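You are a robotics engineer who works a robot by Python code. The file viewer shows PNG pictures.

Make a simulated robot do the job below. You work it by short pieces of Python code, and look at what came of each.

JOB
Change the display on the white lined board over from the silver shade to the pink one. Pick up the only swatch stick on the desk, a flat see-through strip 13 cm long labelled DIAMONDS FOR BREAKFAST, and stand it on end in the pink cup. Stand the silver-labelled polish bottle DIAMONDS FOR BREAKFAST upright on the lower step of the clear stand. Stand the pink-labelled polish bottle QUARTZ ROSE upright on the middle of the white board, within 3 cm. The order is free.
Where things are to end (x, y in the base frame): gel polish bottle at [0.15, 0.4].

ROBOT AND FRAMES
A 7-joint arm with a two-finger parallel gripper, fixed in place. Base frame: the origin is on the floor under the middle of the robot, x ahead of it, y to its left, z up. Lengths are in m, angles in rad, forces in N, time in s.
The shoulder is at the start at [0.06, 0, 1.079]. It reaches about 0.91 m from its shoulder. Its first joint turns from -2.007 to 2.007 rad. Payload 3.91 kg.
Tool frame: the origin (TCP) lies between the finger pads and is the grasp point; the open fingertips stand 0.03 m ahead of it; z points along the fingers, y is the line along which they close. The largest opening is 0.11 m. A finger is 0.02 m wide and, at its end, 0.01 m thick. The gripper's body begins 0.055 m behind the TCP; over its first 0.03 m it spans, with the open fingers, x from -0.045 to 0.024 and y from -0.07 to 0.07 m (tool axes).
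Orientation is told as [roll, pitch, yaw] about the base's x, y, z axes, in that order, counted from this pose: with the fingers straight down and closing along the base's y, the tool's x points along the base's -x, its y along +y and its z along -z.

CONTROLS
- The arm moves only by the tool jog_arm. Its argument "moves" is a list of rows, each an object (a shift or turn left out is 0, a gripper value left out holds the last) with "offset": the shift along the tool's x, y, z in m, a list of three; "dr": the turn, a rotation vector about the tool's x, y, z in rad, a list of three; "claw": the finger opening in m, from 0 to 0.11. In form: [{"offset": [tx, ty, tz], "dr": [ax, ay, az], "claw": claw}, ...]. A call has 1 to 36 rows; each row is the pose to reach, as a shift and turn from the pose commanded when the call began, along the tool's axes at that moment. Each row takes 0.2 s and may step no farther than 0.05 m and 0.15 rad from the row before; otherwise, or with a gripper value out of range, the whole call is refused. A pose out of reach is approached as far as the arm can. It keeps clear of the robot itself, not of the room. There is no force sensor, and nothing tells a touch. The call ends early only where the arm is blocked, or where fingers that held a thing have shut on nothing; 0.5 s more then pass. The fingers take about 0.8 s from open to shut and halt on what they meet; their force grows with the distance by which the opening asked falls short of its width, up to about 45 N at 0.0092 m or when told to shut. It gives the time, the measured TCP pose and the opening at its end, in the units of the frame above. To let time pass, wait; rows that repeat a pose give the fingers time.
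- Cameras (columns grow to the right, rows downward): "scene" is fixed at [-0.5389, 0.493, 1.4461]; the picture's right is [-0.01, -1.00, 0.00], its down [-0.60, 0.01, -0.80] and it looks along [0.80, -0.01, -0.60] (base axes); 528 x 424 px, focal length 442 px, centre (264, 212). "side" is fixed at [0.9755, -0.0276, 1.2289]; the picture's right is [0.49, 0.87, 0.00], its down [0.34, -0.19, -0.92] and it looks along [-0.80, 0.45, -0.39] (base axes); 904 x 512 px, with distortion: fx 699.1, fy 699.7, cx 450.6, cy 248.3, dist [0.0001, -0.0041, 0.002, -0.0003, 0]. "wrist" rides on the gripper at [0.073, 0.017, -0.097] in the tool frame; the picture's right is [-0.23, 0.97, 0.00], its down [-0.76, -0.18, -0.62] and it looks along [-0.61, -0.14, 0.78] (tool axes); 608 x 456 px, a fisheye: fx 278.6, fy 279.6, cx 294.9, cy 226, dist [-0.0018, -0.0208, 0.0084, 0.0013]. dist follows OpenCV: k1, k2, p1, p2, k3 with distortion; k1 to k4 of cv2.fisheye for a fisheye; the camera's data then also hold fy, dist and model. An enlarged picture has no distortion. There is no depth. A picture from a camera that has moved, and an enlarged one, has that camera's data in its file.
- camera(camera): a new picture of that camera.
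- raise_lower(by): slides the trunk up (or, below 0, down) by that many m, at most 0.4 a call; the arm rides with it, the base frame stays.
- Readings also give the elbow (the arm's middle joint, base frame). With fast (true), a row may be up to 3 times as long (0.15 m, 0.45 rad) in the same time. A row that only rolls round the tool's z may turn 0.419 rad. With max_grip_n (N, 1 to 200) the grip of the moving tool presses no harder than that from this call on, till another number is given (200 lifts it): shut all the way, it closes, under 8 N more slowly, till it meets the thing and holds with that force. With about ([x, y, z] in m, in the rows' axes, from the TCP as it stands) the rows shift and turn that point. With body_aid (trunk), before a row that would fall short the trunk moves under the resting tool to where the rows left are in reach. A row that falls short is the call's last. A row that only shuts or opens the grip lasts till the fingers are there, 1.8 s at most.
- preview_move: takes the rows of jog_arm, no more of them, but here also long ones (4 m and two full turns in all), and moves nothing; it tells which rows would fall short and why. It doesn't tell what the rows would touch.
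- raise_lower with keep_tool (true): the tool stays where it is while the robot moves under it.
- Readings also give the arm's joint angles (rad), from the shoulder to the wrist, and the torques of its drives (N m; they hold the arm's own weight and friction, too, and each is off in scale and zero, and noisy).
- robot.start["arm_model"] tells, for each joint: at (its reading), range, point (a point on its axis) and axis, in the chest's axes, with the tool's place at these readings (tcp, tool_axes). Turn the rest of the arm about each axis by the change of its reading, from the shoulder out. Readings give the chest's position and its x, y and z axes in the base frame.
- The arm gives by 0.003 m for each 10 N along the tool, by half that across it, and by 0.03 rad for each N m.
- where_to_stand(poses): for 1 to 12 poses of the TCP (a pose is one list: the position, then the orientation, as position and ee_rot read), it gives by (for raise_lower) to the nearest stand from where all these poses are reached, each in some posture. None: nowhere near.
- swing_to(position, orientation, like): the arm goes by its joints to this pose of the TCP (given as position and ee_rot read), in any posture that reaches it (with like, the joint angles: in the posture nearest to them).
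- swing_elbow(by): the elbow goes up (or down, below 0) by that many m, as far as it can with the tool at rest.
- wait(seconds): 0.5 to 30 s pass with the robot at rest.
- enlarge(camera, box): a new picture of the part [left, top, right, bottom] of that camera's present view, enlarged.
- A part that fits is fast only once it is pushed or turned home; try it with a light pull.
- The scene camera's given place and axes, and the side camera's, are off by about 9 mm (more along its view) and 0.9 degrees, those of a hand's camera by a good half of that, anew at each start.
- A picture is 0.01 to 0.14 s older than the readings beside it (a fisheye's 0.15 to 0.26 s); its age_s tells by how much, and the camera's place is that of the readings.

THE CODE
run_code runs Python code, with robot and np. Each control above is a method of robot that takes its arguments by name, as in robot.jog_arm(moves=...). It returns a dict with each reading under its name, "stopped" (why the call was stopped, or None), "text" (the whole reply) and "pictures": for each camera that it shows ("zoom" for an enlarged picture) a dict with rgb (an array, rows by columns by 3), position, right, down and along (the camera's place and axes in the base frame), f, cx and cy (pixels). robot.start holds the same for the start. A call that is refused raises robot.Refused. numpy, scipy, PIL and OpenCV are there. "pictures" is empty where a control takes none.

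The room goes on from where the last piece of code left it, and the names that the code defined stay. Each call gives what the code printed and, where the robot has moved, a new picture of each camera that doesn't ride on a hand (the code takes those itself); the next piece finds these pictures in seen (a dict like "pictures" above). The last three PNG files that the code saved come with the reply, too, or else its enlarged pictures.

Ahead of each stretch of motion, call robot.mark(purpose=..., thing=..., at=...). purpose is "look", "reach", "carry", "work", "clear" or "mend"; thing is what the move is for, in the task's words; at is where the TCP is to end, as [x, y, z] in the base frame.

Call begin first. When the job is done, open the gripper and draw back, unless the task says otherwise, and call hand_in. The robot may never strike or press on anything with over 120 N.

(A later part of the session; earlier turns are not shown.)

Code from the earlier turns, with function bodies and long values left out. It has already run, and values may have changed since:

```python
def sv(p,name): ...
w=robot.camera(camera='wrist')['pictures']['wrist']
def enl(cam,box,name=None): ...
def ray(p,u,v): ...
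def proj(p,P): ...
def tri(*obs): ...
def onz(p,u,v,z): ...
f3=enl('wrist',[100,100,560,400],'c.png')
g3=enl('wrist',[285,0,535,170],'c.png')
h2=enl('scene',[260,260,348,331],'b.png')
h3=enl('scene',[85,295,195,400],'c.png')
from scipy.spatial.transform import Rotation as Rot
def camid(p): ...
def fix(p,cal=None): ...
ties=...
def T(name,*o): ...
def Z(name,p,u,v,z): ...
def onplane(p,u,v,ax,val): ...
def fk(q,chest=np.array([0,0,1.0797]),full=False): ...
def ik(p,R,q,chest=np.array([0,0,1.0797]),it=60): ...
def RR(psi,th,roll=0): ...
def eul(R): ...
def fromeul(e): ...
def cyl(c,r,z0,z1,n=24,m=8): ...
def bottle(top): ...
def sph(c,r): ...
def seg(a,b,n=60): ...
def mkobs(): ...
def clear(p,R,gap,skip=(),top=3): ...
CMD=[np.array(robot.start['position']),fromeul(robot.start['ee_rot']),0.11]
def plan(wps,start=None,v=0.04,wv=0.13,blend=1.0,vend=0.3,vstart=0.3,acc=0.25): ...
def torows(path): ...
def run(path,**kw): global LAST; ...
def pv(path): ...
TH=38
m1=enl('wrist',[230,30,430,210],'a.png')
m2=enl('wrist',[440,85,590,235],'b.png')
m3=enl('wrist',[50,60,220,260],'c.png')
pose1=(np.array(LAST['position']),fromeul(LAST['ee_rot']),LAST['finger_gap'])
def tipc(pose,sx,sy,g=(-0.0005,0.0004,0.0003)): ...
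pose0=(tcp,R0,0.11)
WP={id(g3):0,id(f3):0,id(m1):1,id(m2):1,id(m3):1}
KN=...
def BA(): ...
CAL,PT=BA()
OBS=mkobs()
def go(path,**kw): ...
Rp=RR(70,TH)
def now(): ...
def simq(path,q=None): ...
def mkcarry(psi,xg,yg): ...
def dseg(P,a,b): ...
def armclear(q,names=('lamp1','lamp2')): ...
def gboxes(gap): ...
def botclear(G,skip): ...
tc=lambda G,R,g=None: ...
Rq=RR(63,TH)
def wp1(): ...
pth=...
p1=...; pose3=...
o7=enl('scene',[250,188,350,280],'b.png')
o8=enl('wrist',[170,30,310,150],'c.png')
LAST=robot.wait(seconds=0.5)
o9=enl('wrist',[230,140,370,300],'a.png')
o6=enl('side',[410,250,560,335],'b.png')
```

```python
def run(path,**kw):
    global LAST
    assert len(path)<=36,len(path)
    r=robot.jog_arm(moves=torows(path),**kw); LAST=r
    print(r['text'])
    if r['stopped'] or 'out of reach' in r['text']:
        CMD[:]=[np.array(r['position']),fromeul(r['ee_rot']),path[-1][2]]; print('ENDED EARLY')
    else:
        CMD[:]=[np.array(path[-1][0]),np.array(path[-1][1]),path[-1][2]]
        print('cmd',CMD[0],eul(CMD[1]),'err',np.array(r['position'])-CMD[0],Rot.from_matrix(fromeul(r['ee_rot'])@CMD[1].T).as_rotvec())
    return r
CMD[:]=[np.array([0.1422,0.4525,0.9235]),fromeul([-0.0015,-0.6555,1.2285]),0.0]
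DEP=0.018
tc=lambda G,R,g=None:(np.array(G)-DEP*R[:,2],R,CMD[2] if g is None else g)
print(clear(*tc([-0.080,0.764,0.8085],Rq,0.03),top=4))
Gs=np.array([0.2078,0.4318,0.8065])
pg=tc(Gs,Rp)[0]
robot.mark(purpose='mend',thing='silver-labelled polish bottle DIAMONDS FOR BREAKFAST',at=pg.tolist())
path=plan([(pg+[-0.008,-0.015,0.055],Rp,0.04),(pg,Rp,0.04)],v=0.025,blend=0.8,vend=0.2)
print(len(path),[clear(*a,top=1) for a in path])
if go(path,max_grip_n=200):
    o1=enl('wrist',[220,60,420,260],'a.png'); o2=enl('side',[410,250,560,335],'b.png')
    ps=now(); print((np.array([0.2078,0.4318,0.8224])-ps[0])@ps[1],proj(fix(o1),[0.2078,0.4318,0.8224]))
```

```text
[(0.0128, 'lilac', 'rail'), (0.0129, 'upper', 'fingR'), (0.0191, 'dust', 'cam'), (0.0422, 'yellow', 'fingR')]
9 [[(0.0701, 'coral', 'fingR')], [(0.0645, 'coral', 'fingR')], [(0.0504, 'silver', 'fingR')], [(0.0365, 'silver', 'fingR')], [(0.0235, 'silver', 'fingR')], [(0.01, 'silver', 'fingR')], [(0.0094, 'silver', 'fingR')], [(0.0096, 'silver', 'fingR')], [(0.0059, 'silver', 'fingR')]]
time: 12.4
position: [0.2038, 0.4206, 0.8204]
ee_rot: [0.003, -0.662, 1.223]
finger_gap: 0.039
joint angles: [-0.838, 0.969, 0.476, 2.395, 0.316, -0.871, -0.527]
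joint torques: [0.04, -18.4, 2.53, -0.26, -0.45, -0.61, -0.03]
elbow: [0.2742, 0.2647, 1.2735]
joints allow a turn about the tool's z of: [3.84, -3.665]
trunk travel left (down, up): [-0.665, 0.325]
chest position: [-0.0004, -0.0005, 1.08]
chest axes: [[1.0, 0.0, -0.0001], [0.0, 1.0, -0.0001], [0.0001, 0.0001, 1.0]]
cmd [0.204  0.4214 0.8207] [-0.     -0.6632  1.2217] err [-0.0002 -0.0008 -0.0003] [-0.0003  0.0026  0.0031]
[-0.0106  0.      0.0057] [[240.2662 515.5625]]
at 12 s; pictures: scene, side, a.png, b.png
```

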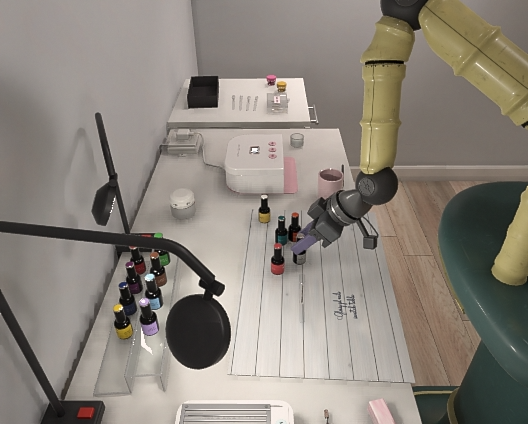

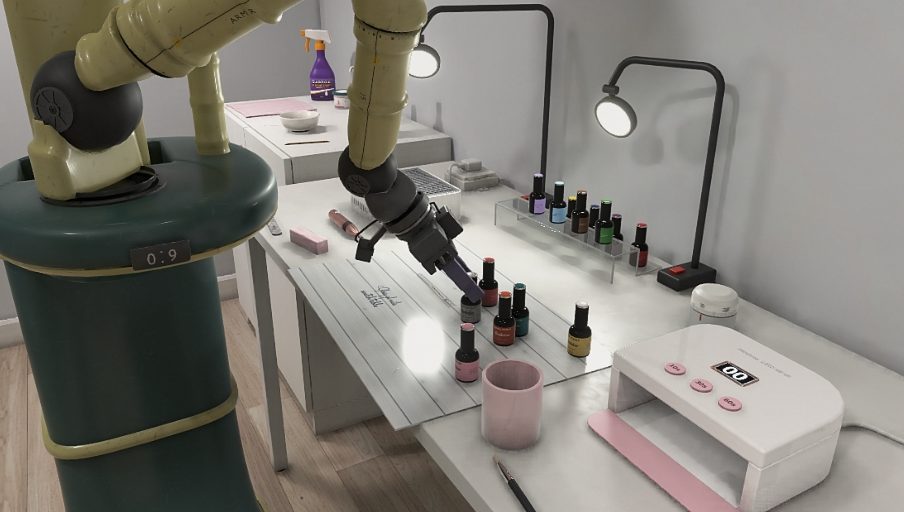

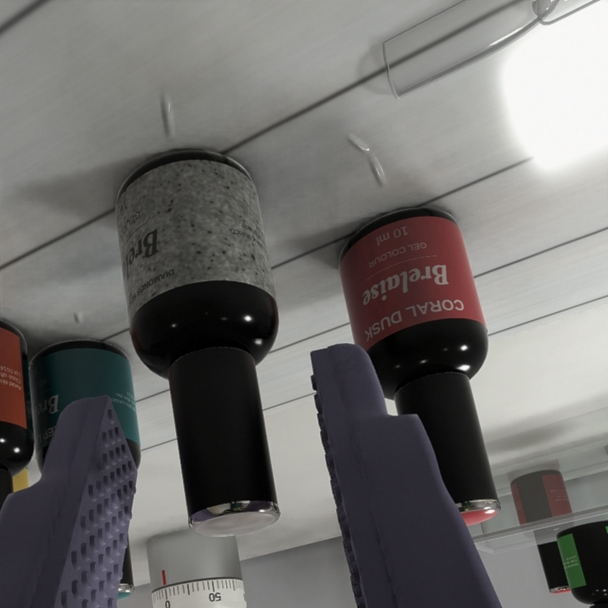

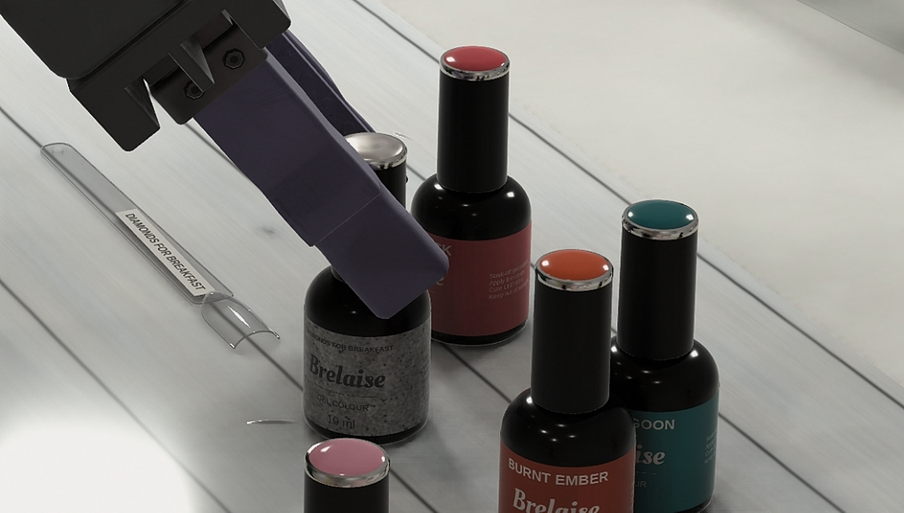

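```python
run([(CMD[0],CMD[1],0.0)])
poseS=now()
o4=enl('wrist',[220,60,420,260],'a.png')
Gq=np.array([-0.081,0.764,0.8085]); Rq=RR(62,TH)
robot.mark(purpose='carry',thing='silver-labelled polish bottle DIAMONDS FOR BREAKFAST',at=tc(Gq,Rq)[0].tolist())
if 0.01<LAST['finger_gap']<0.02:
    run([(CMD[0]+[0,0,h],CMD[1],0.0) for h in (0.003,0.008,0.014)])
    o5=enl('wrist',[220,60,420,260],'b.png'); o6=enl('side',[410,240,560,335],'c.png')
```

```text
time: 12.9
position: [0.2039, 0.4206, 0.8201]
ee_rot: [0.003, -0.661, 1.215]
finger_gap: 0.0163
joint angles: [-0.841, 0.97, 0.476, 2.395, 0.325, -0.876, -0.524]
joint torques: [-0.15, -18.07, 2.38, -0.43, -0.61, -0.68, -0.03]
elbow: [0.2704, 0.2669, 1.2726]
joints allow a turn about the tool's z of: [3.84, -3.665]
trunk travel left (down, up): [-0.665, 0.325]
chest position: [-0.0003, -0.0005, 1.08]
chest axes: [[1.0, 0.0, -0.0002], [0.0, 1.0, -0.0001], [0.0002, 0.0001, 1.0]]
cmd [0.204  0.4214 0.8207] [-0.     -0.6632  1.2217] err [-0.0001 -0.0008 -0.0006] [-0.0013  0.003  -0.0049]
time: 13.9
position: [0.204, 0.4211, 0.834]
ee_rot: [0.003, -0.661, 1.215]
finger_gap: 0.0163
joint angles: [-0.84, 0.923, 0.485, 2.405, 0.344, -0.845, -0.525]
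joint torques: [-0.02, -17.35, 2.34, -0.86, -0.6, -0.8, -0.03]
elbow: [0.2655, 0.2565, 1.2875]
joints allow a turn about the tool's z of: [4.014, -3.84]
trunk travel left (down, up): [-0.665, 0.325]
chest position: [-0.0004, -0.0006, 1.08]
chest axes: [[1.0, 0.0, -0.0001], [0.0, 1.0, 0.0001], [0.0001, -0.0001, 1.0]]
cmd [0.204  0.4214 0.8347] [-0.     -0.6632  1.2217] err [-0.     -0.0003 -0.0007] [-0.0013  0.003  -0.0049]
at 14 s; pictures: scene, side, a.png, b.png, c.png
```

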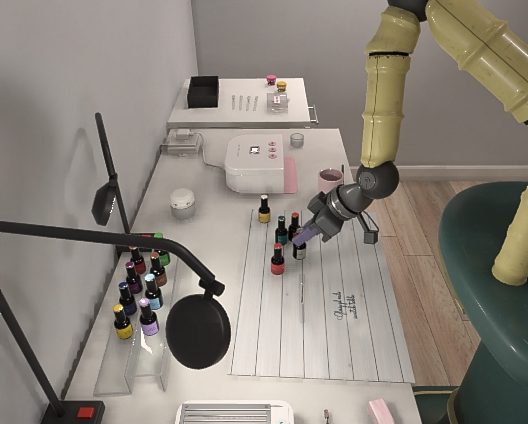

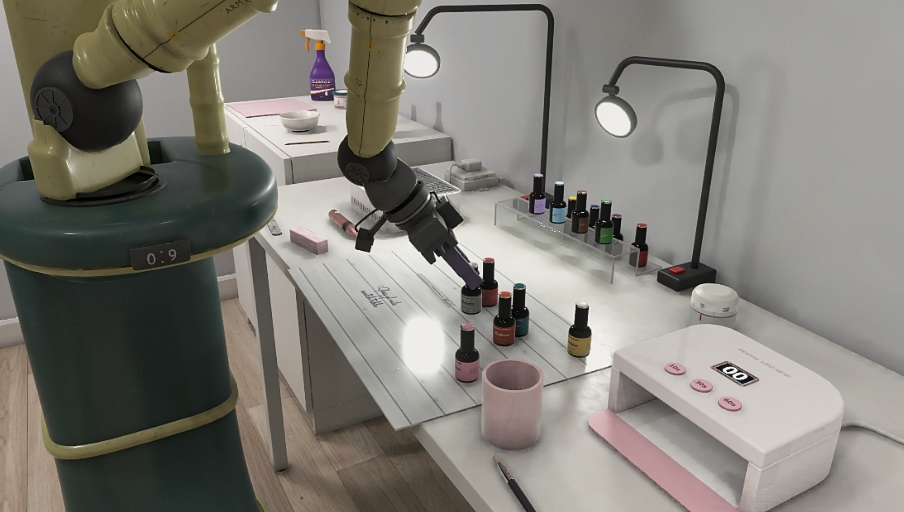

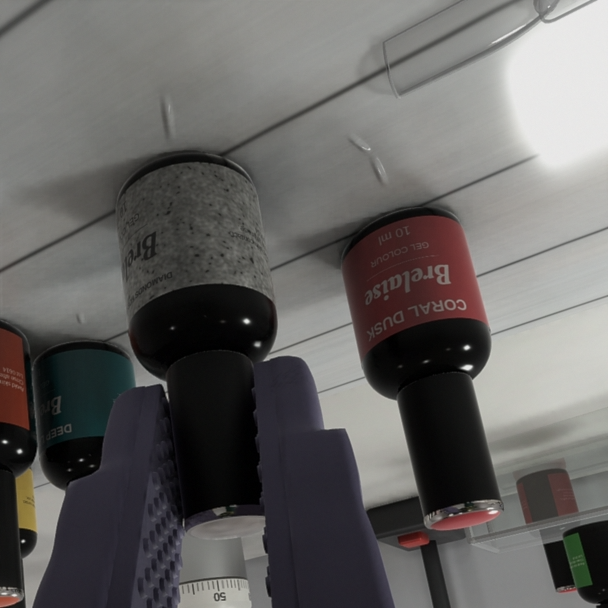

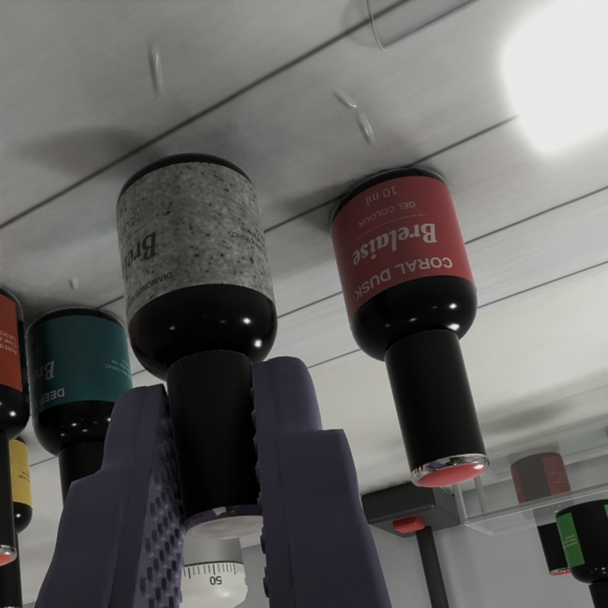

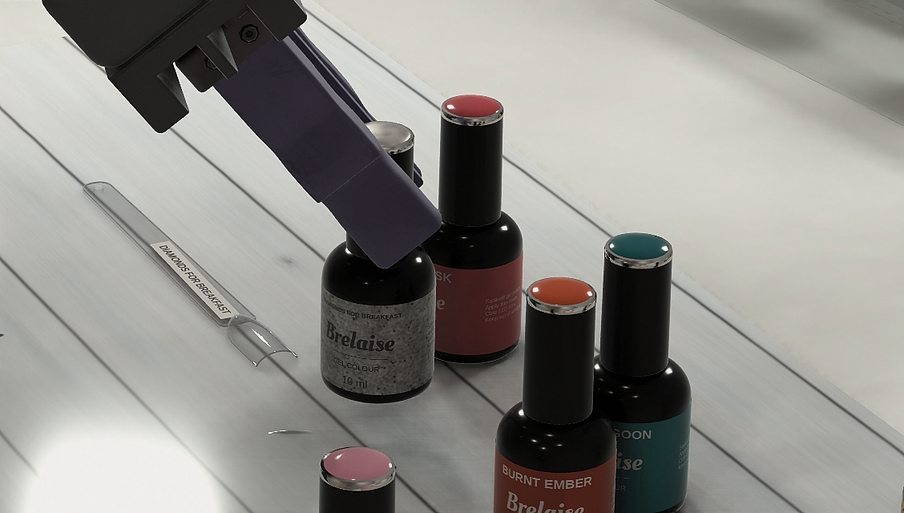

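```python
pth=plan([tc(Gs+[0,0,0.05],Rp),tc(Gs+[-0.025,0.0,0.095],RR(70,TH)),tc([0.01,0.58,0.897],RR(72,TH)),tc([-0.075,0.675,0.892],RR(74,TH)),tc(Gq+[0,0,0.072],RR(73,TH))],v=0.03,blend=0.8,vstart=0.25,vend=0.2)
print(len(pth),min(armclear(q) for q in simq(pth)),min(clear(p,R,0.017,skip=['silver'],top=1) for p,R,g in pth),min(botclear(p+DEP*R[:,2]+[0,0,.004],['silver']) for p,R,g in pth))
if go(pth):
    pose3=now()
    p1=enl('wrist',[140,0,440,260],'a.png'); p2=enl('side',[440,130,620,240],'b.png'); p3=enl('scene',[70,280,220,410],'c.png')
    ns=['lilac','ltblue','yellow','st_top1','st_foot1','st_top2']
    print(dict(zip(ns,proj(fix(p1),[PT[n] for n in ns]).round(1).tolist())))
```

```text
21 0.0275 [(0.023, 'coral', 'fingL')] (0.0232, 'coral')
time: 18.4
position: [-0.0834, 0.7522, 0.8949]
ee_rot: [-0.002, -0.66, 1.275]
finger_gap: 0.0162
joint angles: [-1.627, 1.244, 0.565, 0.955, 1.787, -0.768, -1.81]
joint torques: [0.19, -27.08, 2.47, -5.57, -0.9, 0.17, 0.03]
elbow: [0.0213, 0.3754, 1.1756]
joints allow a turn about the tool's z of: [4.189, -1.222]
trunk travel left (down, up): [-0.665, 0.325]
chest position: [-0.0005, -0.0003, 1.0799]
chest axes: [[1.0, 0.0, 0.0], [0.0, 1.0, -0.0003], [0.0, 0.0003, 1.0]]
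cmd [-0.0842  0.7534  0.8947] [ 0.     -0.6632  1.2741] err [ 0.0008 -0.0012  0.0002] [-0.0035 -0.0006 -0.0003]
{'lilac': [59.7, 443.6], 'ltblue': [-20.4, 494.6], 'yellow': [162.6, 416.0], 'st_top1': [161.3, -191.2], 'st_foot1': [161.6, -297.1], 'st_top2': [329.3, 151.4]}
at 18 s; pictures: scene, side, a.png, b.png, c.png
```

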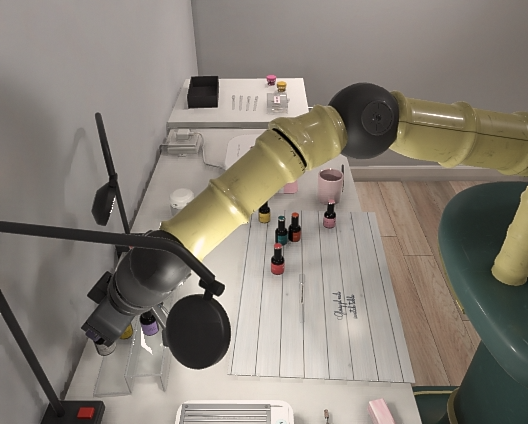

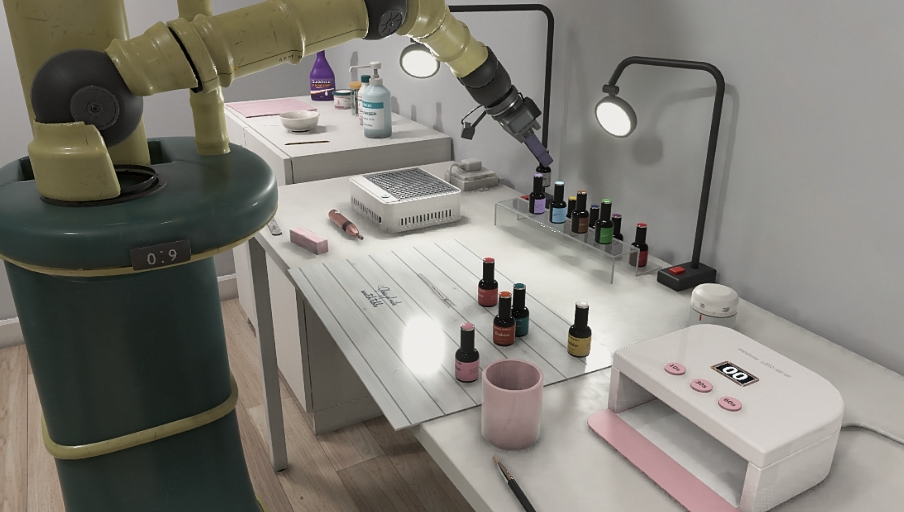

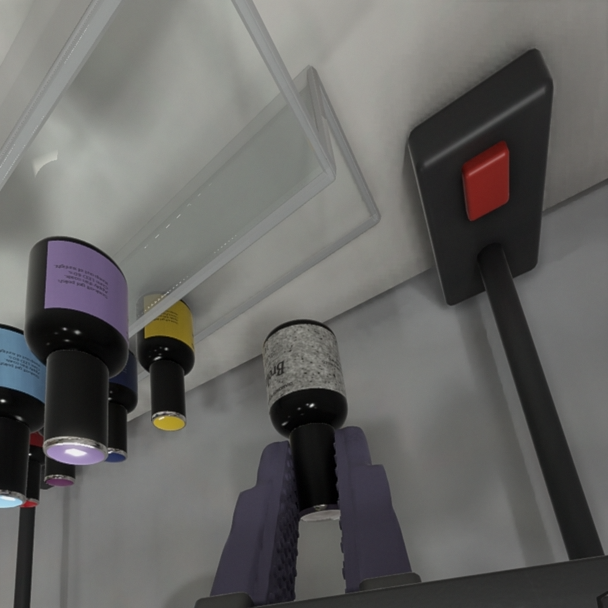

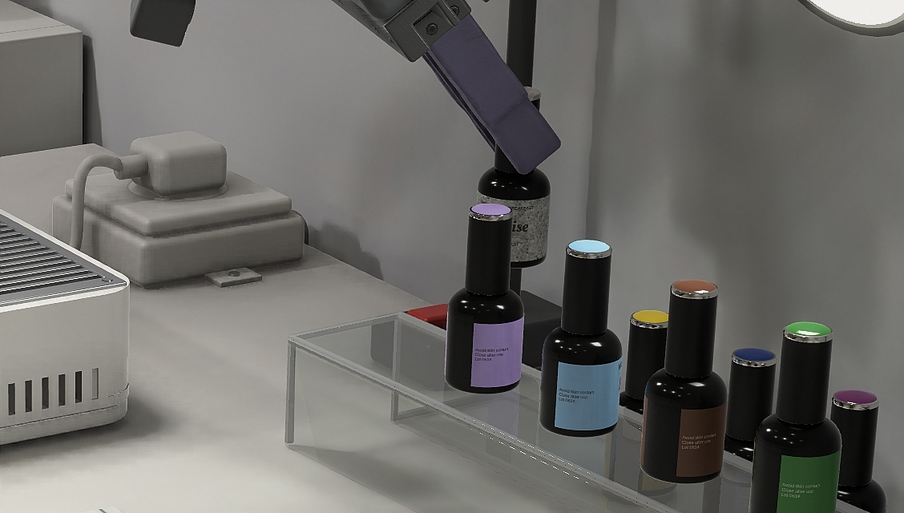

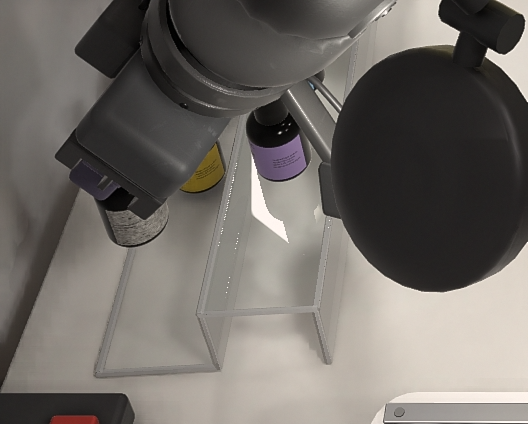

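```python
POSES=[pose0,pose1,pose3,poseS]; WP[id(p1)]=2; WP[id(o4)]=3
ties['lilac'].append((p1,75.5,453)); ties['yellow'].append((p1,169,422.5)); ties['st_top2'].append((p1,330,174))
ties['low_outer']=[(p1,379,219),(h3,78,402)]
ties['st_foot2']=[(p1,311,68),(h3,227,397),(p2,394,420)]
ties['coral'].append((o4,464.5,517))
CAL,PT=BA()
print({(sx,sy):proj(fix(p2),tipc(pose3,sx,sy))[0].round(1).tolist() for sx in(-1,1) for sy in(-1,1)})
print({(sx,sy):proj(fix(p2),tipc((pose3[0],pose3[1],0.035),sx,sy))[0].round(1).tolist() for sx in(-1,1) for sy in(-1,)})
```

```text
cup 0 [2.359  1.4525]
cup 2 [-0.0678  3.7643]
cup 2 [4.4559 1.6481]
bc3 0 [1.5454 3.7017]
label1 1 [ 3.3275 -0.2501]
k 0 1 [ 2.0011 -2.1923]
k 0 0 [-3.1173  0.4398]
k 0 2 [ 3.857  -0.3213]
k 0 2 [3.123  0.7865]
k 1 1 [2.6598 4.0365]
k 1 2 [-2.3139 -0.3889]
k 1 2 [-3.5899 -0.3853]
k 1 2 [-3.5389 -1.5563]
[[-0.0086  0.0016  0.0242  0.0045 -0.0185  0.0006]
 [-0.0022 -0.0009 -0.0055  0.0049 -0.0039 -0.0056]
 [-0.0014  0.0013  0.0055 -0.0013 -0.0048  0.0012]] [-0.0008  0.0002 -0.0002] 
 [[ 0.0007 -0.0004 -0.0004  0.0054 -0.0024 -0.0009]
 [-0.      0.0013  0.0006 -0.0031 -0.0034 -0.0014]
 [-0.0001 -0.0007 -0.0003 -0.0003  0.0008 -0.0006]
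 [-0.0005  0.0001  0.0002  0.0002  0.0001  0.0004]]
silver [0.2097 0.4342 0.8219] [0.0006 0.0007 0.0008]
pink [0.3354 0.3527 0.822 ] [0.0006 0.0007 0.0008]
coral [0.1766 0.4828 0.8222] [0.0006 0.0007 0.0007]
ember [0.2844 0.4412 0.8219] [0.0006 0.0007 0.0008]
teal [0.2722 0.4723 0.8222] [0.0006 0.0007 0.0008]
topcoat [0.3566 0.5121 0.8223] [0.0007 0.0007 0.0008]
lilac [-0.0188  0.7106  0.8698] [0.0008 0.0009 0.0008]
ltblue [0.0398 0.7138 0.8699] [0.0008 0.001  0.0009]
brown [0.0972 0.7176 0.8697] [0.0008 0.0009 0.0009]
yellow [0.0081 0.7721 0.8242] [0.0008 0.001  0.0009]
navy [0.065  0.7776 0.8239] [0.0009 0.001  0.0009]
purple [0.1215 0.7788 0.824 ] [0.0009 0.001  0.0009]
cup [0.4521 0.339  0.8216] [0.0009 0.0008 0.0009]
b10 [0.5369 0.4899 0.832 ] [0.0008 0.0008 0.0009]
b30 [0.573  0.4899 0.832 ] [0.0008 0.0008 0.0009]
b60 [0.6094 0.4897 0.8319] [0.0009 0.0008 0.0009]
disp [0.5731 0.5403 0.8302] [0.0009 0.0009 0.001 ]
st_top1 [-0.107   0.676   0.7963] [0.0008 0.001  0.0009]
st_foot1 [-0.1076  0.6775  0.7489] [0.0008 0.001  0.0009]
st_top2 [-0.1102  0.7334  0.7973] [0.0007 0.001  0.0009]
bc1 [-0.0938  0.2572  0.7496] [0.0011 0.0012 0.001 ]
bc2 [0.3887 0.2291 0.7493] [0.0014 0.0011 0.001 ]
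bc3 [-0.08    0.5733  0.7492] [0.001  0.0011 0.0009]
bc4 [0.4052 0.5489 0.7491] [0.001  0.0009 0.0009]
brush_tip [0.4808 0.2997 0.7526] [0.0011 0.001  0.0014]
brush_end [0.6209 0.2795 0.7528] [0.0016 0.0011 0.0015]
desk_corner [0.8673 0.2608 0.749 ] [0.0024 0.0012 0.001 ]
stick0 [0.0326 0.4385 0.7507] [0.0007 0.0008 0.0009]
label0 [0.0807 0.4363 0.7519] [0.0006 0.0008 0.0009]
label1 [0.1338 0.4308 0.752 ] [0.0006 0.0008 0.0008]
low_outer [-0.1151  0.7935  0.7523] [0.0009 0.0012 0.0014]
st_foot2 [-0.1109  0.7335  0.7484] [0.0007 0.001  0.001 ]
{(-1, -1): [548.3, 142.5], (-1, 1): [532.8, 130.8], (1, -1): [512.1, 171.9], (1, 1): [497.1, 159.8]}
{(-1, -1): [556.1, 148.4], (1, -1): [519.7, 178.0]}
at 18 s; pictures: none, as the robot has not moved
```

```python
l1=OBS['lamp1']; OBS=mkobs(); OBS['upper']+=[0.009,-0.002,0]; OBS['lamp1']=l1+[0,0.004,0]
for n in('lamp2','wall','dust'): OBS[n]+=[0.009,-0.002,0]
Gq=np.array([-0.081,0.7685,0.8078]); Rq=RR(62,TH)
robot.mark(purpose='carry',thing='silver-labelled polish bottle DIAMONDS FOR BREAKFAST',at=tc(Gq,Rq)[0].tolist())
pth2=plan([tc(Gq+[0,0,0.018],Rq),tc(Gq,Rq)],v=0.016,vend=0.12,acc=0.22,blend=0.6)
for (p,R,g),q in zip(pth2,simq(pth2)): print(q.round(2),armclear(q),clear(p,R,0.017,skip=['silver'],top=2),botclear(p+DEP*R[:,2],['silver']))
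if go(pth2):
    pose4=now()
    p4=enl('wrist',[140,0,440,260],'a.png'); p5=enl('side',[440,130,620,240],'b.png'); p6=enl('scene',[70,280,220,410],'c.png')
```

```text
[-1.64  1.26  0.56  0.93  1.79 -0.78 -1.8   0.  ] 0.0353 [(0.0426, 'lilac', 'fingR2'), (0.0628, 'wall', 'fingL')] (0.0224, 'upper')
[-1.65  1.28  0.55  0.91  1.79 -0.79 -1.78  0.  ] 0.0336 [(0.0417, 'lilac', 'fingR2'), (0.0602, 'upper', 'fingR')] (0.0175, 'upper')
[-1.66  1.31  0.55  0.87  1.79 -0.81 -1.76  0.  ] 0.032 [(0.0417, 'lilac', 'fingR2'), (0.0509, 'upper', 'fingR')] (0.0142, 'upper')
[-1.69  1.35  0.54  0.81  1.8  -0.83 -1.74  0.  ] 0.0307 [(0.0363, 'lilac', 'rail'), (0.0394, 'upper', 'fingR')] (0.0153, 'upper')
[-1.71  1.39  0.53  0.74  1.81 -0.86 -1.72  0.  ] 0.0299 [(0.0288, 'upper', 'fingR'), (0.0289, 'lilac', 'rail')] (0.0163, 'upper')
[-1.72  1.42  0.53  0.7   1.81 -0.87 -1.72  0.  ] 0.0314 [(0.0226, 'upper', 'fingR'), (0.023, 'lilac', 'rail')] (0.0168, 'upper')
[-1.73  1.44  0.52  0.68  1.81 -0.87 -1.71  0.  ] 0.0339 [(0.0183, 'upper', 'fingR'), (0.0185, 'lilac', 'rail')] (0.0169, 'upper')
[-1.73  1.45  0.52  0.67  1.81 -0.87 -1.71  0.  ] 0.0357 [(0.0157, 'upper', 'fingR'), (0.0162, 'lilac', 'rail')] (0.0169, 'upper')
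[-1.73  1.45  0.52  0.67  1.81 -0.87 -1.71  0.  ] 0.0363 [(0.0148, 'upper', 'fingR'), (0.0154, 'lilac', 'rail')] (0.0169, 'upper')
time: 20.3
position: [-0.0867, 0.7599, 0.8219]
ee_rot: [0.003, -0.66, 1.085]
finger_gap: 0.0162
joint angles: [-1.723, 1.454, 0.541, 0.674, 1.796, -0.869, -1.717]
joint torques: [-0.51, -28.22, 1.61, -5.69, -0.93, 0.05, -0.01]
elbow: [-0.0179, 0.3808, 1.0928]
joints allow a turn about the tool's z of: [4.014, -1.222]
trunk travel left (down, up): [-0.665, 0.325]
chest position: [-0.0005, -0.0003, 1.0799]
chest axes: [[1.0, 0.0, 0.0], [0.0, 1.0, -0.0003], [0.0, 0.0003, 1.0]]
cmd [-0.0862  0.7587  0.822 ] [ 0.     -0.6632  1.0821] err [-0.0005  0.0012 -0.0001] [-0.0017  0.0036  0.0047]
at 20 s; pictures: scene, side, a.png, b.png, c.png
```

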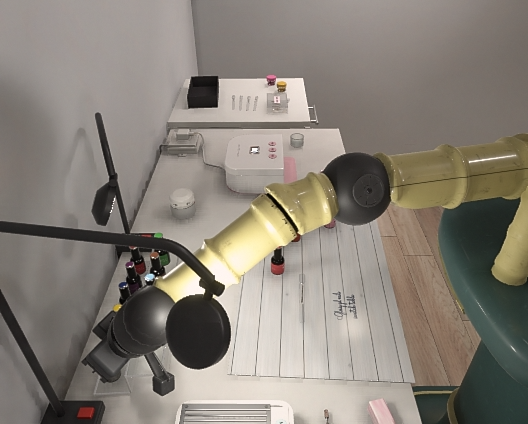

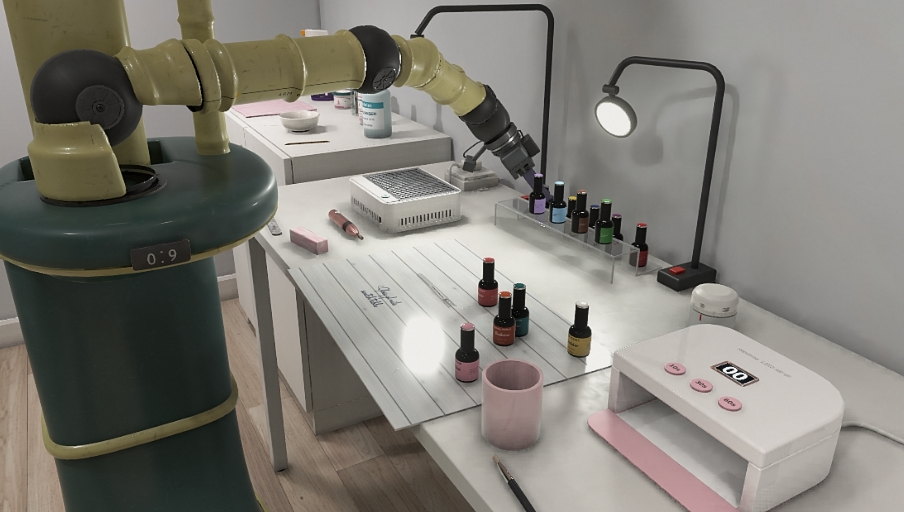

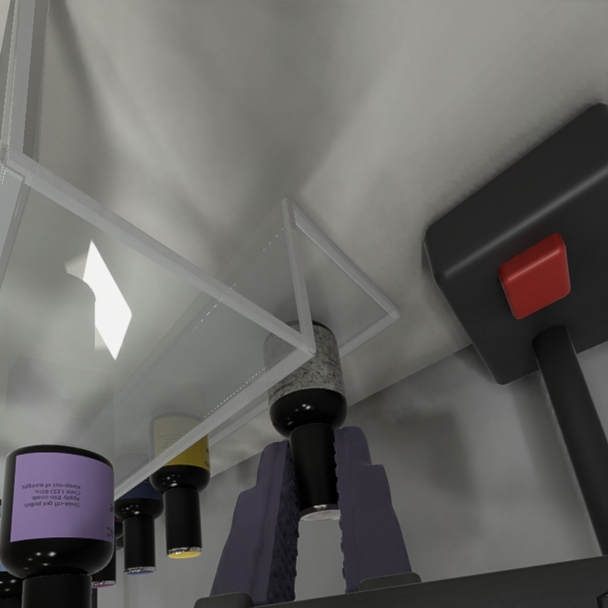

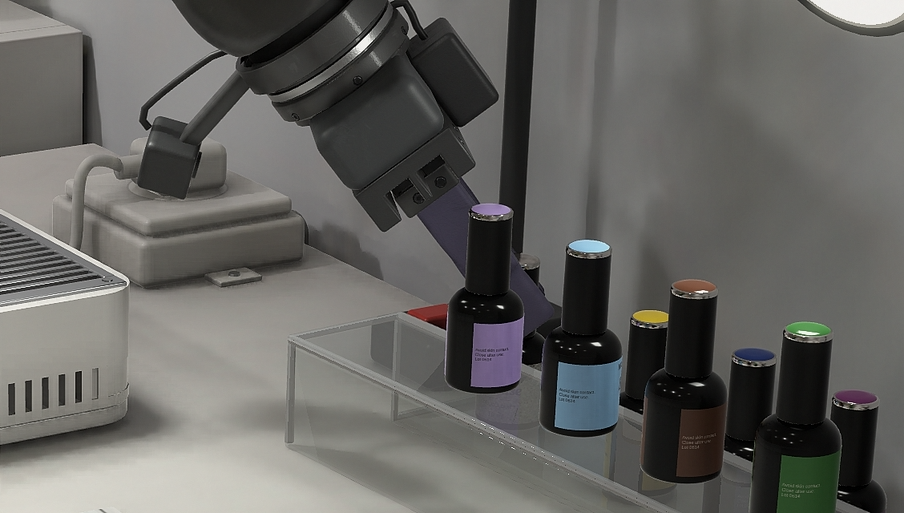

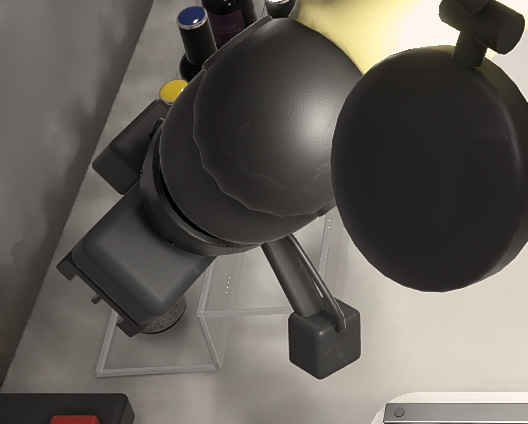

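```python
G=pose4[0]+DEP*pose4[1][:,2]
for z in (0.822,0.8241,0.826): print(z,proj(fix(p5),[G[0],G[1],z]),proj(fix(p4),[G[0],G[1],z]))
ns=['yellow','navy','st_top1','st_top2','st_foot2','low_outer']
print(dict(zip(ns,proj(fix(p4),[PT[n] for n in ns]).round(1).tolist())))
T('held top',(p4,320,516),(p5,524,259.5)); T('yellow',(p4,184,554),(p5,650,315.5))
p7=enl('wrist',[240,90,380,230],'a.png')
```

```text
0.822 [[511.1875 263.0315]] [[331.3858 510.2154]]
0.8241 [[511.4558 258.2588]] [[332.281  515.9731]]
0.826 [[511.6989 253.9358]] [[333.0972 521.2229]]
{'yellow': [190.9, 562.1], 'navy': [144.0, 578.5], 'st_top1': [32.0, 186.3], 'st_top2': [322.8, 367.3], 'st_foot2': [299.6, 213.9], 'low_outer': [407.7, 326.4]}
held top [-0.0756  0.7714  0.8236] [0.0013 0.0013]
yellow [0.0092 0.7704 0.8223] [0.0026 0.0026]
at 20 s; pictures: a.png
```

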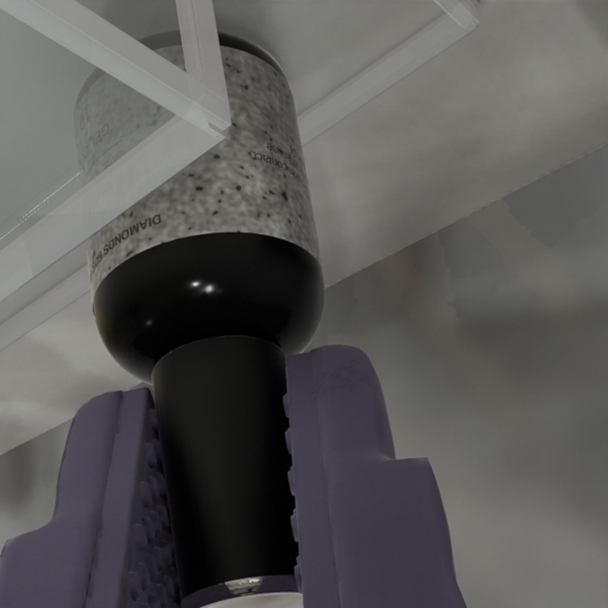

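```python
for nm,p,ps in (('w',w,pose0),('f3',f3,pose0),('m1',m1,pose1),('o4',o4,poseS),('p1',p1,pose3),('p4',p4,pose4),('p7',p7,pose4)):
    print(nm,(p['position']-ps[0])@ps[1],p['right']@ps[1],p['along']@ps[1],p['f'],p['cx'],p['cy'], proj(fix(p),ps[0]+ps[1]@[-0.0106,0,0.0057]))
```

```text
w [ 0.0739  0.0178 -0.0956] [-0.2269  0.974  -0.0003] [-0.6067 -0.1411  0.7823] 278.6 294.9 226.0 [[303.3113 232.5411]]
f3 [ 0.0739  0.0178 -0.0956] [-0.2269  0.974  -0.0003] [-0.6067 -0.1411  0.7823] 191.0 198.2 198.2 [[203.9694 202.6705]]
m1 [ 0.0743  0.0208 -0.0985] [-0.2286  0.9736  0.0015] [-0.6052 -0.1432  0.7831] 639.5 185.2 627.7 [[192.1194 638.7003]]
o4 [ 0.0727  0.0181 -0.0973] [-0.2289  0.9734 -0.0001] [-0.6068 -0.1427  0.782 ] 693.1 219.2 515.3 [[238.0736 520.7627]]
p1 [ 0.074   0.0164 -0.0971] [-0.2269  0.974  -0.0018] [-0.6086 -0.1403  0.781 ] 364.8 317.4 509.7 [[331.7345 514.2372]]
p4 [ 0.0741  0.0165 -0.0969] [-0.226   0.9741  0.0014] [-0.6058 -0.1417  0.7829] 364.8 317.4 509.7 [[332.4307 515.9154]]
p7 [ 0.0741  0.0165 -0.0969] [-0.226   0.9741  0.0014] [-0.6058 -0.1417  0.7829] 1076.9 235.1 592.0 [[279.4709 610.3479]]
at 20 s; pictures: none, as the robot has not moved
```

```python
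MP=np.array([0.0735,0.0175,-0.097]); MR=np.array([[-0.2272,0.9738,0],[0,0,0],[-0.6066,-0.1416,0.7823]]); MR[1]=np.cross(MR[2],MR[0])
def remount(p,ps):
    p['position']=ps[0]+ps[1]@MP; p['right'],p['down'],p['along']=(ps[1]@MR.T).T
    return p
POSES=[pose0,pose1,pose3,poseS,pose4]; WP[id(p4)]=4; WP[id(o9)]=5
pose9=(np.array([0.1423,0.4525,0.9238]),fromeul([-0.002,-0.656,1.227]),0.0); POSES.append(pose9)
for p in (g3,f3,m1,m2,m3,p1,o4,p4,o9): remount(p,POSES[WP[id(p)]])
ties['yellow'].append((p4,184.5,554)); ties['st_top2'].append((p4,312,350)); ties['st_foot2'].append((p4,288,199)); ties['low_outer'].append((p4,398,316)); ties['st_top1'].append((p4,8,160))
KN=[k for k in KN]+[(o4,163,385,3,1,-1),(o4,252,363,3,1,1),(o9,262,124,5,1,-1),(o9,270,122,5,1,1)]
CAL,PT=BA()
def wenl(box,name=None): return remount(enl('wrist',box,name),now())
```

```text
cup 0 [2.1997 1.5543]
cup 2 [-0.2218  4.515 ]
cup 2 [4.5852 1.6197]
bc3 0 [1.6812 3.3314]
label1 1 [ 3.3298 -0.1687]
k 0 1 [-2.185   0.5149]
k 0 1 [ 2.4111 -2.8256]
k 1 0 [2.4602 0.111 ]
k 5 2 [-3.7091  0.4226]
[[-0.0065  0.0037  0.0221  0.0052 -0.0204 -0.0018]
 [-0.0008 -0.0014 -0.0056  0.0039 -0.0065 -0.0065]
 [ 0.0009  0.0007  0.0037 -0.0012 -0.0057 -0.002 ]] [-0.0007 -0.      0.    ] 
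 [[ 0.0008 -0.0003 -0.0005  0.0019 -0.0034 -0.0003]
 [-0.0016  0.0008  0.0002 -0.0038 -0.0006 -0.0002]
 [ 0.0003 -0.0015 -0.0014 -0.0005 -0.     -0.001 ]
 [ 0.0002  0.      0.0002  0.0002  0.0001 -0.0002]
 [-0.0003  0.0005  0.0018  0.0006  0.0003  0.0005]
 [ 0.      0.      0.      0.     -0.     -0.    ]]
silver [0.2086 0.4337 0.8211] [0.0006 0.0006 0.0007]
pink [0.3346 0.3525 0.8213] [0.0007 0.0006 0.0007]
coral [0.1751 0.4823 0.8213] [0.0005 0.0006 0.0007]
ember [0.2834 0.4409 0.8212] [0.0006 0.0006 0.0007]
teal [0.271  0.472  0.8213] [0.0006 0.0006 0.0007]
topcoat [0.3554 0.5121 0.8215] [0.0007 0.0006 0.0008]
lilac [-0.0211  0.7099  0.8687] [0.0006 0.0008 0.0008]
ltblue [0.0376 0.7132 0.8687] [0.0007 0.0008 0.0009]
brown [0.0951 0.7172 0.8686] [0.0007 0.0008 0.0009]
yellow [0.0058 0.7715 0.8229] [0.0007 0.0008 0.0009]
navy [0.0626 0.7772 0.8226] [0.0008 0.0009 0.0009]
purple [0.1192 0.7786 0.8228] [0.0008 0.0009 0.0009]
cup [0.4515 0.3391 0.821 ] [0.0009 0.0008 0.0008]
b10 [0.5359 0.4905 0.8314] [0.0008 0.0007 0.0009]
b30 [0.5721 0.4906 0.8314] [0.0008 0.0007 0.0009]
b60 [0.6085 0.4905 0.8313] [0.0009 0.0008 0.0009]
disp [0.5721 0.541  0.8296] [0.0008 0.0008 0.001 ]
st_top1 [-0.1093  0.6751  0.795 ] [0.0006 0.0007 0.0008]
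st_foot1 [-0.1098  0.6764  0.7476] [0.0007 0.0009 0.0009]
st_top2 [-0.1129  0.7326  0.7957] [0.0005 0.0008 0.0009]
bc1 [-0.095   0.2555  0.7486] [0.0011 0.0012 0.001 ]
bc2 [0.3883 0.2287 0.7484] [0.0014 0.001  0.0009]
bc3 [-0.0817  0.5719  0.7481] [0.0009 0.001  0.0009]
bc4 [0.4039 0.5491 0.7483] [0.001  0.0009 0.0009]
brush_tip [0.4802 0.2998 0.7518] [0.0011 0.0009 0.0013]
brush_end [0.6211 0.2798 0.7521] [0.0016 0.001  0.0014]
desk_corner [0.8695 0.2619 0.7478] [0.0024 0.0011 0.001 ]
stick0 [0.0312 0.4374 0.7496] [0.0006 0.0007 0.0008]
label0 [0.0794 0.4354 0.7509] [0.0006 0.0007 0.0008]
label1 [0.1326 0.43   0.751 ] [0.0006 0.0007 0.0008]
low_outer [-0.1171  0.7929  0.7498] [0.0007 0.0011 0.0012]
st_foot2 [-0.1134  0.7323  0.7468] [0.0006 0.0009 0.0009]
at 20 s; pictures: none, as the robot has not moved
```

```python
zb=np.mean([PT[n][2] for n in('bc1','bc2','bc3','bc4')]); zs=PT['label1'][2]
E=[onz(fix(h2),*uv,zs-0.0005) for uv in [(238,140),(270,140),(240,370),(267,370)]]
A=(E[2]+E[3])/2; B=(E[0]+E[1])/2; ds=(B-A)/np.linalg.norm(B-A); ang=np.degrees(np.arctan2(ds[1],ds[0])); print(zb,zs,A,B,ang)
Rs=RR(180+ang,0); Gk=B-0.014*ds; Gk[2]=zb
pk=Gk+[0,0,0.03]
OBS['silver']=bottle([-0.081,0.7695,0.8241])
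g=0.03
wpA=[tc(Gq+[0,0,0.03],RR(64,TH),g),tc(Gq+[0,-0.003,0.066],RR(73,TH),g),tc([-0.072,0.665,0.878],RR(76,TH),g),(np.array([0.02,0.53,0.89]),RR(120,20),g),(pk+[0,0,0.06],Rs,g),(pk+[0,0,0.02],Rs,g)]
pthA=plan(wpA,start=(CMD[0],CMD[1],g),v=0.035,wv=0.14,blend=0.8,vend=0.2)
print(len(pthA)); pv(pthA)
for (p,R,gg),q in zip(pthA,simq(pthA)): print(q.round(2),armclear(q),clear(p,R,gg,top=2))
Rc=RR(180+18,-70)
cupc=PT['cup']; 
pcup=np.array([cupc[0],cupc[1],0.842])-0.029*Rc[:,2]
pv(wpA+[(pk,Rs,g),(pk+[0,0,.12],Rs,g),(pcup+[0,0,.09],Rc,g),(pcup,Rc,g)])
```

```text
0.7483320813537904 0.7509710549612031 [0.0333 0.4373 0.7505] [0.1352 0.4308 0.7505] -3.6214986315255553
22
would fall short: row 16, 17, 18, 19, 20, 21, 22 (row 16: joint 7 at its end (1 is at the shoulder); short by 0.019 m and 0.14 rad; another posture of the arm reaches the last pose; with body_aid the robot looks for a place from which the rows are in reach)
[-1.71  1.43  0.54  0.7   1.79 -0.87 -1.72  0.  ] 0.0338 [(0.0055, 'silver', 'fingL'), (0.0179, 'upper', 'fingR')]
[-1.69  1.38  0.55  0.77  1.79 -0.85 -1.73  0.  ] 0.0313 [(0.0054, 'silver', 'fingL'), (0.0306, 'lilac', 'rail')]
[-1.64  1.29  0.56  0.91  1.77 -0.79 -1.77  0.  ] 0.0337 [(0.0247, 'silver', 'fingL'), (0.0341, 'lilac', 'fingR2')]
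[-1.61  1.17  0.53  1.16  1.7  -0.71 -1.64  0.  ] 0.03 [(0.0257, 'lilac', 'fingR2'), (0.0434, 'silver', 'fingL')]
[-1.6   1.08  0.48  1.36  1.6  -0.65 -1.47  0.  ] 0.0337 [(0.017, 'lilac', 'fingR'), (0.0564, 'lamp1', 'wrist')]
[-1.58  1.    0.45  1.54  1.5  -0.6  -1.34  0.  ] 0.0496 [(0.0326, 'lilac', 'fingR'), (0.0601, 'lamp1', 'wrist')]
[-1.52  0.94  0.46  1.66  1.47 -0.51 -1.41  0.  ] 0.0827 [(0.0492, 'lilac', 'fingR'), (0.073, 'upper', 'fingL')]
[-1.45  0.9   0.47  1.74  1.48 -0.42 -1.56  0.  ] 0.1109 [(0.0667, 'lilac', 'fingR'), (0.0859, 'ltblue', 'fingR')]
[-1.39  0.87  0.49  1.8   1.56 -0.34 -1.77  0.  ] 0.1367 [(0.0867, 'lilac', 'fingR'), (0.0963, 'ltblue', 'fingR')]
[-1.29  0.86  0.54  1.85  1.71 -0.31 -2.08  0.  ] 0.1606 [(0.107, 'lilac', 'fingR'), (0.1093, 'ltblue', 'fingR')]
[-1.16  0.88  0.66  1.89  1.85 -0.35 -2.4   0.  ] 0.1832 [(0.1251, 'ltblue', 'fingR'), (0.1267, 'upper', 'fingR')]
[-1.04  0.91  0.77  1.91  1.94 -0.42 -2.66  0.  ] 0.2039 [(0.1373, 'coral', 'fingR2'), (0.141, 'ltblue', 'fingR')]
[-0.98  0.94  0.83  1.93  1.96 -0.48 -2.84  0.  ] 0.215 [(0.1213, 'coral', 'fingR2'), (0.1505, 'upper', 'fingR')]
[-0.92  0.98  0.88  1.94  1.96 -0.55 -3.    0.  ] 0.221 [(0.106, 'coral', 'fingR2'), (0.16, 'upper', 'fingR')]
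[-0.73  1.24  1.22  1.95  1.7  -0.93 -3.    0.01] 0.228 [(0.0905, 'coral', 'fingR'), (0.1616, 'teal', 'cam')]
[-0.66  1.44  1.41  1.97  1.59 -1.21 -3.    0.05] 0.236 [(0.0755, 'coral', 'fingR'), (0.1484, 'teal', 'cam')]
[-0.63  1.48  1.43  1.98  1.57 -1.29 -3.    0.09] 0.2448 [(0.0619, 'coral', 'fingR'), (0.1372, 'teal', 'cam')]
[-0.61  1.49  1.42  2.    1.57 -1.33 -3.    0.13] 0.2543 [(0.0506, 'coral', 'fingR'), (0.1277, 'teal', 'cam')]
[-0.59  1.48  1.39  2.02  1.57 -1.35 -3.    0.17] 0.2628 [(0.0416, 'coral', 'fingR2'), (0.119, 'ember', 'cam')]
[-0.6   1.44  1.29  2.02  1.57 -1.26 -3.    0.18] 0.2666 [(0.0342, 'coral', 'fingR'), (0.1013, 'ember', 'cam')]
[-0.63  1.41  1.21  2.02  1.57 -1.17 -3.    0.18] 0.2673 [(0.0338, 'coral', 'fingR'), (0.0889, 'ember', 'cam')]
[-0.64  1.39  1.17  2.01  1.57 -1.13 -3.    0.18] 0.2671 [(0.031, 'coral', 'fingR2'), (0.0838, 'ember', 'cam')]
would fall short: row 5, 6, 7, 8, 9, 10 (row 5: joint 7 at its end (1 is at the shoulder); short by 0.085 m and 0.611 rad; another posture of the arm reaches the last pose; with body_aid the robot looks for a place from which the rows are in reach)
at 20 s; pictures: scene, side
```

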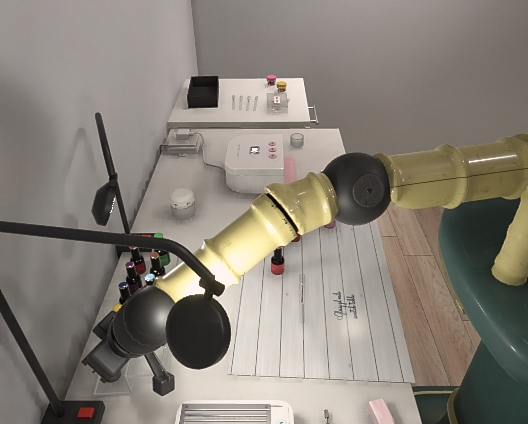

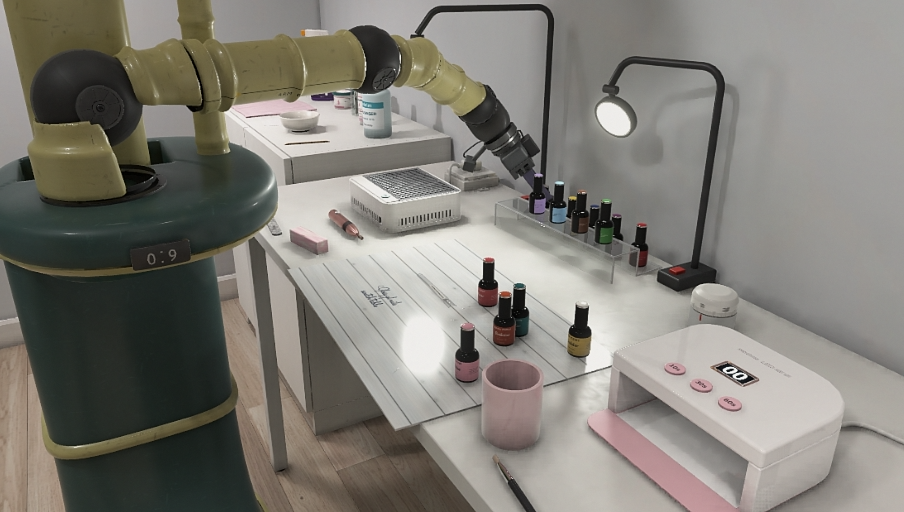

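```python
g=0.03
wpA=[tc(Gq+[0,0,0.03],RR(64,TH),g),tc(Gq+[0,-0.003,0.068],RR(73,TH),g),tc([-0.078,0.665,0.885],RR(76,TH),g),(np.array([-0.03,0.585,0.90]),RR(84,TH-2),g)]
pthA=plan(wpA,start=(CMD[0],CMD[1],g),v=0.032,wv=0.12,blend=0.7,vstart=0.2)
print([(armclear(q),clear(p,R,gg,top=1)) for (p,R,gg),q in zip(pthA,simq(pthA))])
robot.mark(purpose='clear',thing='silver-labelled polish bottle DIAMONDS FOR BREAKFAST',at=wpA[-1][0].tolist())
if go([(CMD[0],CMD[1],g)]+pthA):
    p5=enl('side',[440,130,620,240],'a.png'); p6=enl('scene',[70,280,220,410],'b.png'); p8=wenl([200,40,480,240],'c.png'); pose8=now()
```

```text
[(np.float64(0.0348), [(0.0055, 'silver', 'fingL')]), (np.float64(0.0318), [(0.0055, 'silver', 'fingL')]), (np.float64(0.0318), [(0.0117, 'silver', 'fingL')]), (np.float64(0.0335), [(0.0322, 'lilac', 'fingR2')]), (np.float64(0.0272), [(0.0259, 'lilac', 'fingR')]), (np.float64(0.0315), [(0.0232, 'lilac', 'fingR')]), (np.float64(0.0438), [(0.0388, 'lilac', 'fingR')]), (np.float64(0.0741), [(0.0563, 'lilac', 'fingR')]), (np.float64(0.0986), [(0.073, 'lilac', 'fingR')]), (np.float64(0.115), [(0.086, 'lilac', 'fingR')]), (np.float64(0.1238), [(0.0929, 'lilac', 'fingL')])]
time: 23.3
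position: [-0.03, 0.5859, 0.8987]
ee_rot: [0.002, -0.629, 1.464]
finger_gap: 0.03
joint angles: [-1.459, 0.85, 0.463, 1.883, 1.168, -0.497, -1.077]
joint torques: [-0.6, -20.69, 2.12, -4.46, -0.51, -0.39, -0.07]
elbow: [0.0779, 0.3132, 1.3134]
joints allow a turn about the tool's z of: [4.887, -1.745]
trunk travel left (down, up): [-0.665, 0.325]
chest position: [-0.0004, -0.0005, 1.0804]
chest axes: [[1.0, 0.0, -0.0001], [0.0, 1.0, -0.0001], [0.0001, 0.0001, 1.0]]
cmd [-0.03   0.585  0.9  ] [-0.     -0.6283  1.4661] err [ 0.      0.0009 -0.0013] [ 0.0008  0.0015 -0.0009]
at 23 s; pictures: scene, side, a.png, b.png, c.png
```

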